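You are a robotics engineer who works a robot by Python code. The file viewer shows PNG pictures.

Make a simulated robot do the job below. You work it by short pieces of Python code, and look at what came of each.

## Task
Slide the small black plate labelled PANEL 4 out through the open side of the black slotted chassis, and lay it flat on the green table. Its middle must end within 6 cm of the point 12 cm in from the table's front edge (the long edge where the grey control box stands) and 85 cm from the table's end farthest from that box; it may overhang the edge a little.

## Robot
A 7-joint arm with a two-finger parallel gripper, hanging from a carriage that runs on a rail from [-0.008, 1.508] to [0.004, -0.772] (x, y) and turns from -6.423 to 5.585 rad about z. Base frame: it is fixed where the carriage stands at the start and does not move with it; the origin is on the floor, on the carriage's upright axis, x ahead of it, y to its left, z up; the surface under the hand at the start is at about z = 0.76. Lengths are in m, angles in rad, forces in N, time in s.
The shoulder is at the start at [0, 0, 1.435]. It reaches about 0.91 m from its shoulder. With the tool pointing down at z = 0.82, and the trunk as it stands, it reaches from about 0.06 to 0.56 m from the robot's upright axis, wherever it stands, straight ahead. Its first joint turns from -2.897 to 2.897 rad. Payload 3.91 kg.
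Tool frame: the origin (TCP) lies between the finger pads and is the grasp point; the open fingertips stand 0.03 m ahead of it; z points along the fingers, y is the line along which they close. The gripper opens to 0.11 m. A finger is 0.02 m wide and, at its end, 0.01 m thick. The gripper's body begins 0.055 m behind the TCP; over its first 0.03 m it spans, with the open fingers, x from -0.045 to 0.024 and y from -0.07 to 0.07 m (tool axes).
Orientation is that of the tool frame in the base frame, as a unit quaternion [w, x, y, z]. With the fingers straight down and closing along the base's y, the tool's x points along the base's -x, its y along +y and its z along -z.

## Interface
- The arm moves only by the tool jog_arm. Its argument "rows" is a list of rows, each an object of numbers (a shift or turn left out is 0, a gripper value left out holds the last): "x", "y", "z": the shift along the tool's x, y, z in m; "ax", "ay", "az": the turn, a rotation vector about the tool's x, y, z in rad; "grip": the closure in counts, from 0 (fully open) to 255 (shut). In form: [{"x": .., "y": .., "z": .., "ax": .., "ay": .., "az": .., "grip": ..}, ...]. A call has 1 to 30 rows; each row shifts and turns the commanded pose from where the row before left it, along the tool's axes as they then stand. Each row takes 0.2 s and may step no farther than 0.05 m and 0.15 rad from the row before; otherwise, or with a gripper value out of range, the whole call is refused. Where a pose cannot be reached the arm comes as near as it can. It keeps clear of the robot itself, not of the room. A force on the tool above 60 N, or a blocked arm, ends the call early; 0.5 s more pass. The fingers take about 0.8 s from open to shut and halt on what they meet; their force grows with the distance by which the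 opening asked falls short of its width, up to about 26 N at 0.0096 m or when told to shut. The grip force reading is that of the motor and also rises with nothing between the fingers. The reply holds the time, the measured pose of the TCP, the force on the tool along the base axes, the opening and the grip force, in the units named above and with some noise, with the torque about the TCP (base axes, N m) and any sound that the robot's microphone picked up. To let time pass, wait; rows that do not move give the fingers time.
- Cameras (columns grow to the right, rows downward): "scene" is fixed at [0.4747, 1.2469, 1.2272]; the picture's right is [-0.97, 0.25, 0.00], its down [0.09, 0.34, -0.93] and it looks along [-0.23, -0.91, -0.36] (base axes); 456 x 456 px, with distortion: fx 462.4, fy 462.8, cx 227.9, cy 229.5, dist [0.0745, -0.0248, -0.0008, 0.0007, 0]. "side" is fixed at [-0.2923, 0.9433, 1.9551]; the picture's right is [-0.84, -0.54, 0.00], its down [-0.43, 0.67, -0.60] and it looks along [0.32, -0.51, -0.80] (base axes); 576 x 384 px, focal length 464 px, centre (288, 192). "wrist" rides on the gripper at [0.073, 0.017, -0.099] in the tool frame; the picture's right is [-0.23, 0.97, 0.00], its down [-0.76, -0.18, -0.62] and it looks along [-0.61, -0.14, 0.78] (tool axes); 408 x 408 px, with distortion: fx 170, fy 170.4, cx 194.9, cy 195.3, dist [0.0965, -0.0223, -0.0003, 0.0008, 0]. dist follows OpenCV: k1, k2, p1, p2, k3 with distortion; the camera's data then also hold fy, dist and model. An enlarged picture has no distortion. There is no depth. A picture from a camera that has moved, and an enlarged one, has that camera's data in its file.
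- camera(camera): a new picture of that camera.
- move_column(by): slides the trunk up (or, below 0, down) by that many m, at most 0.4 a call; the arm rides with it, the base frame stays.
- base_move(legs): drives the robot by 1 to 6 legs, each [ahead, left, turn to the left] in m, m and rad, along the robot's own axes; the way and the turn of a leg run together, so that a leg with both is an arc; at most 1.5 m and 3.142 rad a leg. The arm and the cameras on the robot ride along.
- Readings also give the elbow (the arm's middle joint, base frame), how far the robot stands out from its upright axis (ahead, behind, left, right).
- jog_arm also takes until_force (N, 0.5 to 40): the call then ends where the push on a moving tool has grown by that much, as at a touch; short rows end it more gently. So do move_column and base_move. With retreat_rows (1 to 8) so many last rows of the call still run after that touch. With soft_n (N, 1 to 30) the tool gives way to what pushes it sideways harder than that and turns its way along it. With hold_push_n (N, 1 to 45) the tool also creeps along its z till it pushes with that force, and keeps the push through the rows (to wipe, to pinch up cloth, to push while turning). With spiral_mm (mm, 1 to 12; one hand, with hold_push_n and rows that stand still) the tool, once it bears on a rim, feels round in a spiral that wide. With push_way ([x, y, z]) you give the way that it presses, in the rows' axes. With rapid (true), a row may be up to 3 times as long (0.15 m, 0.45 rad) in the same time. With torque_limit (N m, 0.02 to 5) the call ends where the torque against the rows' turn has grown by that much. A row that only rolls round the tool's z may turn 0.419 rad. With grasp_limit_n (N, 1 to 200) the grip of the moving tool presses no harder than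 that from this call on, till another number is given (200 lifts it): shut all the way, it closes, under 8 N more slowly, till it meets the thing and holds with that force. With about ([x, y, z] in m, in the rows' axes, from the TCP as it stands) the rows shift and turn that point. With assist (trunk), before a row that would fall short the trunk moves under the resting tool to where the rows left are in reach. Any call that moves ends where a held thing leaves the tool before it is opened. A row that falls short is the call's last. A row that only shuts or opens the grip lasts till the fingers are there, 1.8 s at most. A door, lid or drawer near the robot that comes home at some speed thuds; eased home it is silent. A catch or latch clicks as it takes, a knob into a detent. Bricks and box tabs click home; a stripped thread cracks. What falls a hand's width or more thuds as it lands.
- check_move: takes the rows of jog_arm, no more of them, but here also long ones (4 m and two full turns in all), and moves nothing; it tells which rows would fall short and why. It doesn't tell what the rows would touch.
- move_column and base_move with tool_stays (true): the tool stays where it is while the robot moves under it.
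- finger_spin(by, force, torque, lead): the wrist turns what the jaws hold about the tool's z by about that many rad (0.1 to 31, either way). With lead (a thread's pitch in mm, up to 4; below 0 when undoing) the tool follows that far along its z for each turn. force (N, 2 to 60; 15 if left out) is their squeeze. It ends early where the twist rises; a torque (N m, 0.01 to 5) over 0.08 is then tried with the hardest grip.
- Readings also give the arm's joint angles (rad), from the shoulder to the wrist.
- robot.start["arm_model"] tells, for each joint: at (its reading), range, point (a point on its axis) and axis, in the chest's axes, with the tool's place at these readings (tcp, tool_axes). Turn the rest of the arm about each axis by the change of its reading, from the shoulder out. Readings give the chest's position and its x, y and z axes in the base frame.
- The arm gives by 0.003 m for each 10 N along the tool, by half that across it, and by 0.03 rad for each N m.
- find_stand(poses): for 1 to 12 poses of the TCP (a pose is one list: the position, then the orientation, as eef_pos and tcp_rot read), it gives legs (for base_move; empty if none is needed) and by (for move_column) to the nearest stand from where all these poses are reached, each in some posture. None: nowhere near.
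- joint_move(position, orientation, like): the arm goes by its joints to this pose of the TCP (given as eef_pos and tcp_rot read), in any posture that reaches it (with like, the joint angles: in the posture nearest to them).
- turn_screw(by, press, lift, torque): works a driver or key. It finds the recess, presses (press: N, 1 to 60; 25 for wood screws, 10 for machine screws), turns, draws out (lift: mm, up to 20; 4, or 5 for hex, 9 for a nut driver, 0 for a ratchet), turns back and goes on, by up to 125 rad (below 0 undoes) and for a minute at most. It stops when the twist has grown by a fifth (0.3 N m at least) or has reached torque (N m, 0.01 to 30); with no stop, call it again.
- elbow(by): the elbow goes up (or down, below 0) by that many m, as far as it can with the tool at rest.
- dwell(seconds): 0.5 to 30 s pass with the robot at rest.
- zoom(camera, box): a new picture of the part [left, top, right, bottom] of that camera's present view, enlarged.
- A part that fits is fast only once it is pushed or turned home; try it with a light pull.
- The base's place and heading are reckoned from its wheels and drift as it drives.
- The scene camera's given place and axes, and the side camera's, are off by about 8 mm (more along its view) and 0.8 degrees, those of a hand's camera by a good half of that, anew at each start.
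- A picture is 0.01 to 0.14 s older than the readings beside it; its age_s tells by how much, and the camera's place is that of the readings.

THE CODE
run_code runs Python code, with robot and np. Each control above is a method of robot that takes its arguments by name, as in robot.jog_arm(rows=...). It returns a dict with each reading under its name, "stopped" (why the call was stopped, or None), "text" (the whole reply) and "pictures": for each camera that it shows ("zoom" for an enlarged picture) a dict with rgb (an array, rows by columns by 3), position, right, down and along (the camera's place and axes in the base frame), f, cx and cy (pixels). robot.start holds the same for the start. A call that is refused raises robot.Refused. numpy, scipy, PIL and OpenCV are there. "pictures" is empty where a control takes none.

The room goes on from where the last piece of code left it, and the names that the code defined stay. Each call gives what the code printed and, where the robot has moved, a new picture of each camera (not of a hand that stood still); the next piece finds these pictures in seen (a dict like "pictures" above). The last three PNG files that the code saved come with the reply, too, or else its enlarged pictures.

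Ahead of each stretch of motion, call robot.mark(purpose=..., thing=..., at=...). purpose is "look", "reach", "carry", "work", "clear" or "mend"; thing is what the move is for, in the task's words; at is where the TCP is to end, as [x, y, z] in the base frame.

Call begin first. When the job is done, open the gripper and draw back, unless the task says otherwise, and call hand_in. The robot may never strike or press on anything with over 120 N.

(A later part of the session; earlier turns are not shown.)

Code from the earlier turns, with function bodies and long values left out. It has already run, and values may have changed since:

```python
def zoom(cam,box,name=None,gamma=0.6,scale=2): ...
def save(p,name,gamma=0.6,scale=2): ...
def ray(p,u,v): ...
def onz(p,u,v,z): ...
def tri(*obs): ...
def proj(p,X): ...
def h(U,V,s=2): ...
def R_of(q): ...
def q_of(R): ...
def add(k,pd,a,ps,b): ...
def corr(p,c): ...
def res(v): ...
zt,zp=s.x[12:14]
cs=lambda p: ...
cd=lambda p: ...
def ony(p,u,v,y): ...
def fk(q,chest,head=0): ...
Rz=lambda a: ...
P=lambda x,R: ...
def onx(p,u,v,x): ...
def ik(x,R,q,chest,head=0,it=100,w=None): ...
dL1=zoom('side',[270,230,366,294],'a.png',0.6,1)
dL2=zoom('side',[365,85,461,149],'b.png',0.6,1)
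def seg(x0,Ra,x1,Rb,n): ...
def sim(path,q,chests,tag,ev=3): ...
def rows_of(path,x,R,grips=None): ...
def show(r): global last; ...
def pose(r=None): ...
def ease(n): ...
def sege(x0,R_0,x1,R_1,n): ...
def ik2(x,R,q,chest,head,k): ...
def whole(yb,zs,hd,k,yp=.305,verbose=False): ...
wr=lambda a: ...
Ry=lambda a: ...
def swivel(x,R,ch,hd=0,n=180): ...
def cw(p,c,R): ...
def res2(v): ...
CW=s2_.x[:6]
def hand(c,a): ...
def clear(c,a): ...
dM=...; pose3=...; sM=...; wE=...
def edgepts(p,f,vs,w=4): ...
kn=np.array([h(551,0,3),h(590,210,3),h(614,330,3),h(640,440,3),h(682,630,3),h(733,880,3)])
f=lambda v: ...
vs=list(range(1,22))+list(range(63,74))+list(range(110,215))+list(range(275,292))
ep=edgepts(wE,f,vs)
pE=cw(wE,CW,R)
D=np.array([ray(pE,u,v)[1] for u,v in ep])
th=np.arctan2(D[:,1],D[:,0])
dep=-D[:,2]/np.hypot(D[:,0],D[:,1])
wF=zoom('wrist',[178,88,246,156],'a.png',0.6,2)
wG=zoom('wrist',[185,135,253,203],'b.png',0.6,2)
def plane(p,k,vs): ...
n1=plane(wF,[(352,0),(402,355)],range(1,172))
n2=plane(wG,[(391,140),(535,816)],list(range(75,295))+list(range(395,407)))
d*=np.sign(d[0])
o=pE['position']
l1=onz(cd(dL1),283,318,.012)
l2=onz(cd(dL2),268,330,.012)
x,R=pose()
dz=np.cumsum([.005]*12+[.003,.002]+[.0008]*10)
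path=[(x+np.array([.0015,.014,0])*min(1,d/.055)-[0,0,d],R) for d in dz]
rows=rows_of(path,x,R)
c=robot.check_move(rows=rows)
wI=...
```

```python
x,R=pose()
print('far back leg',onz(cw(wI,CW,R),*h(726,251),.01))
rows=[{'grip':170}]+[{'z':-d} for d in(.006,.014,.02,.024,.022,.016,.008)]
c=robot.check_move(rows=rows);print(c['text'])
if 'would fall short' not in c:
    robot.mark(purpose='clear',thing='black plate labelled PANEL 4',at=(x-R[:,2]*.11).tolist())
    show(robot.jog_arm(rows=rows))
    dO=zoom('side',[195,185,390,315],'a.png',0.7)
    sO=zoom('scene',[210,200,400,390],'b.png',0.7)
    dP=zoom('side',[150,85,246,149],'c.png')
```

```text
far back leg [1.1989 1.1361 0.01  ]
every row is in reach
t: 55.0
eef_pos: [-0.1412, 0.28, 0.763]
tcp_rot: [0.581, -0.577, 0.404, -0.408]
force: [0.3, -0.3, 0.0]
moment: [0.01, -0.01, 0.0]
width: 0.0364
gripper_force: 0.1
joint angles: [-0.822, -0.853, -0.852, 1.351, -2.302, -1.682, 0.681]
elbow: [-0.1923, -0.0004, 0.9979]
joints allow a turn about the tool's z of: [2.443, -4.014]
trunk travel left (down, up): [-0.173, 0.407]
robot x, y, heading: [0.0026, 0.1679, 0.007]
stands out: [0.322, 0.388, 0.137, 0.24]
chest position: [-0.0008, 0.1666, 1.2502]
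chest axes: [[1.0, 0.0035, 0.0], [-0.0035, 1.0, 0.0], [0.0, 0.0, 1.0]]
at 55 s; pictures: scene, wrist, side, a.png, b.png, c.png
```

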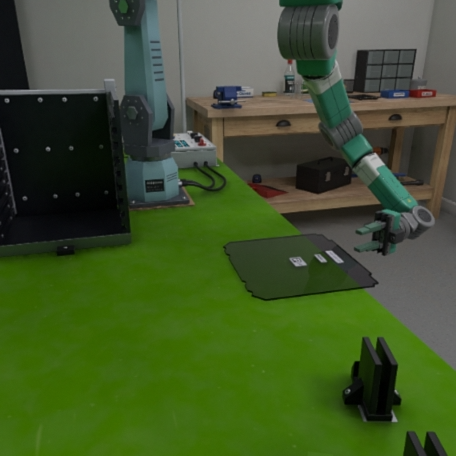

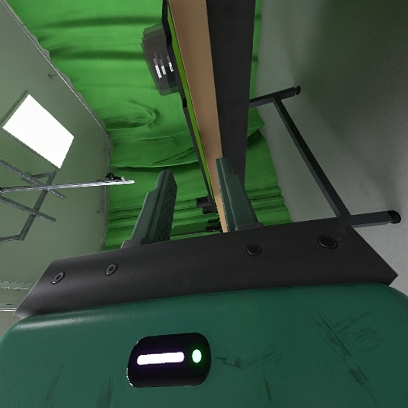

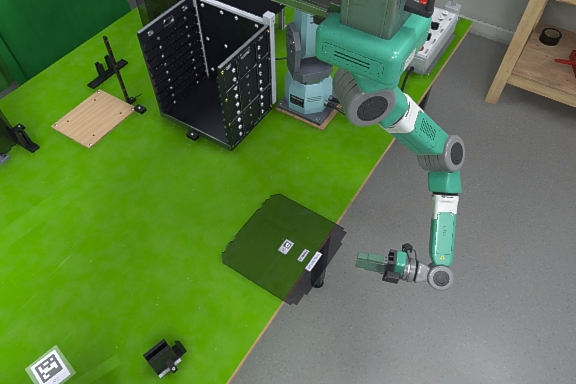

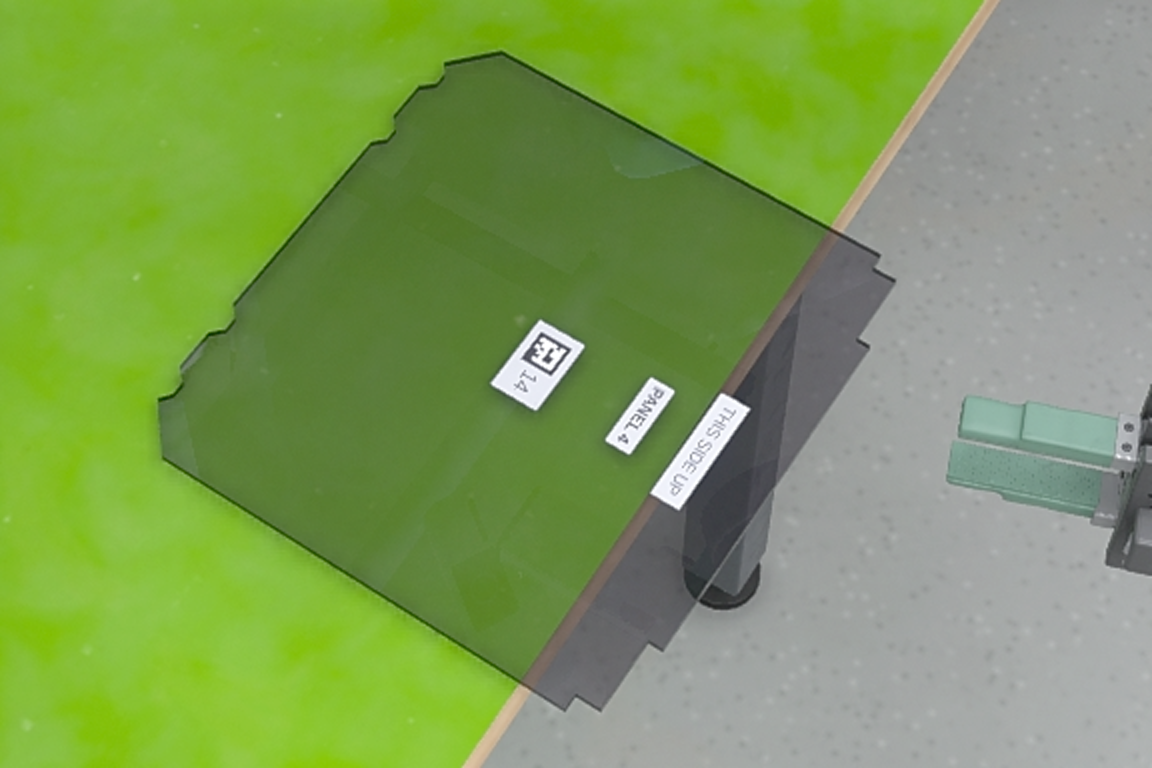

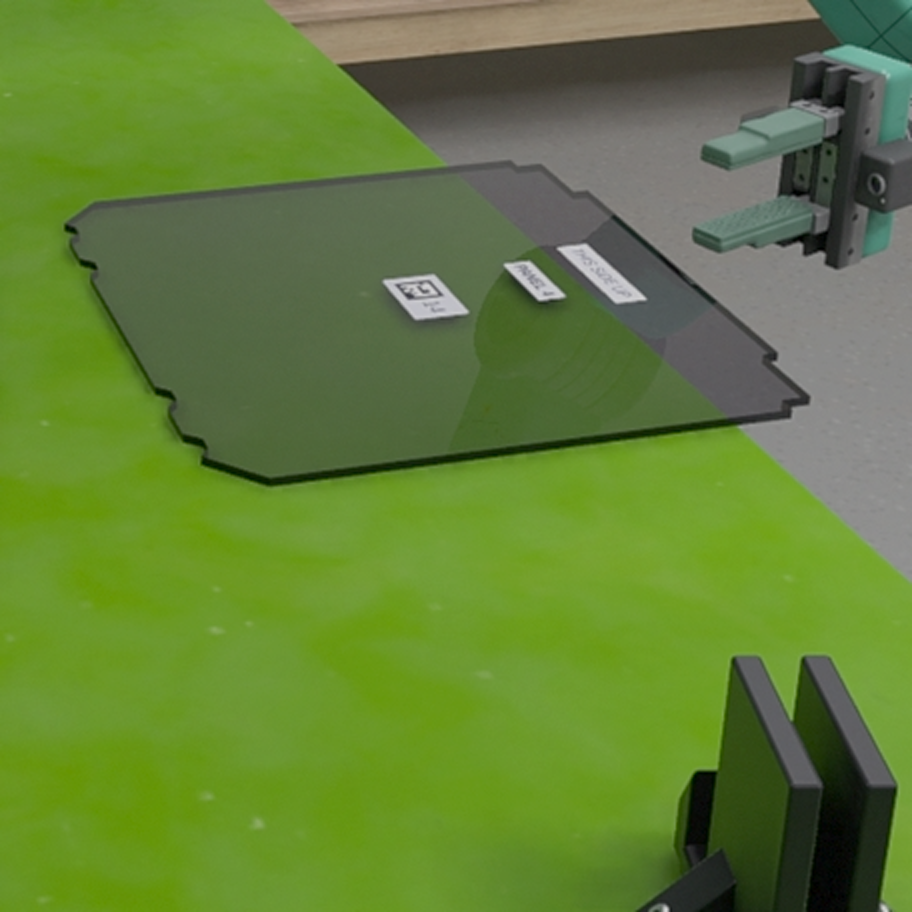

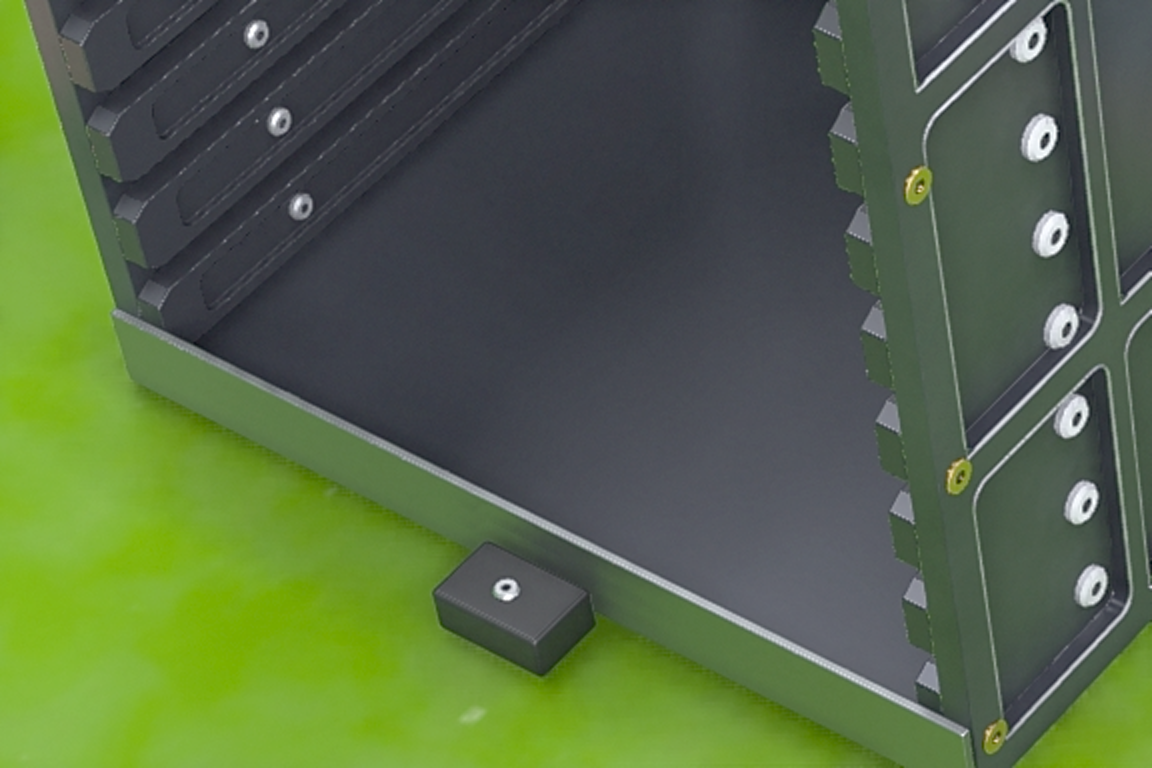

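```python
f_=lambda U,V,z=zt+.004:onz(cd(dO),*h(U,V),z)
front=[f_(870,345),f_(663,650)];back=[f_(371,143),f_(234,303)];sides=[f_(501,52),f_(880,254),f_(163,458),f_(565,710)];edge=[f_(978,5,zt),f_(466,762,zt)]
mx=np.mean([p[0] for p in front+back]);my=np.mean([p[1] for p in sides]);ex=np.mean([p[0] for p in edge])
print(front,back,sides,edge,sep='\n')
print('front far leg',onz(cw(seen['wrist'],CW,pose()[1]),394,216,.01))
for ye in(1.205,1.225): print('in from edge',mx-ex,'from end',ye-my,'miss',np.hypot(mx-ex-.12,ye-my-.85))
```

```text
[array([-0.0502,  0.2667,  0.7662]), array([-0.048 ,  0.4618,  0.7662])]
[array([0.2291, 0.3014, 0.7662]), array([0.231 , 0.419 , 0.7662])]
[array([0.2044, 0.2147, 0.7662]), array([-0.0286,  0.2169,  0.7662]), array([0.2075, 0.508 , 0.7662]), array([-0.0256,  0.5111,  0.7662])]
[array([0.0043, 0.044 , 0.7622]), array([-0.0004,  0.5549,  0.7622])]
front far leg [0.0876 1.1178 0.01  ]
in from edge 0.08851851322734056 from end 0.8423180721634858 miss 0.032405185151493016
in from edge 0.08851851322734056 from end 0.8623180721634858 miss 0.033805604731197675
at 55 s; pictures: none, as the robot has not moved
```

Request:
hand_in()

```text
Handed in.
```

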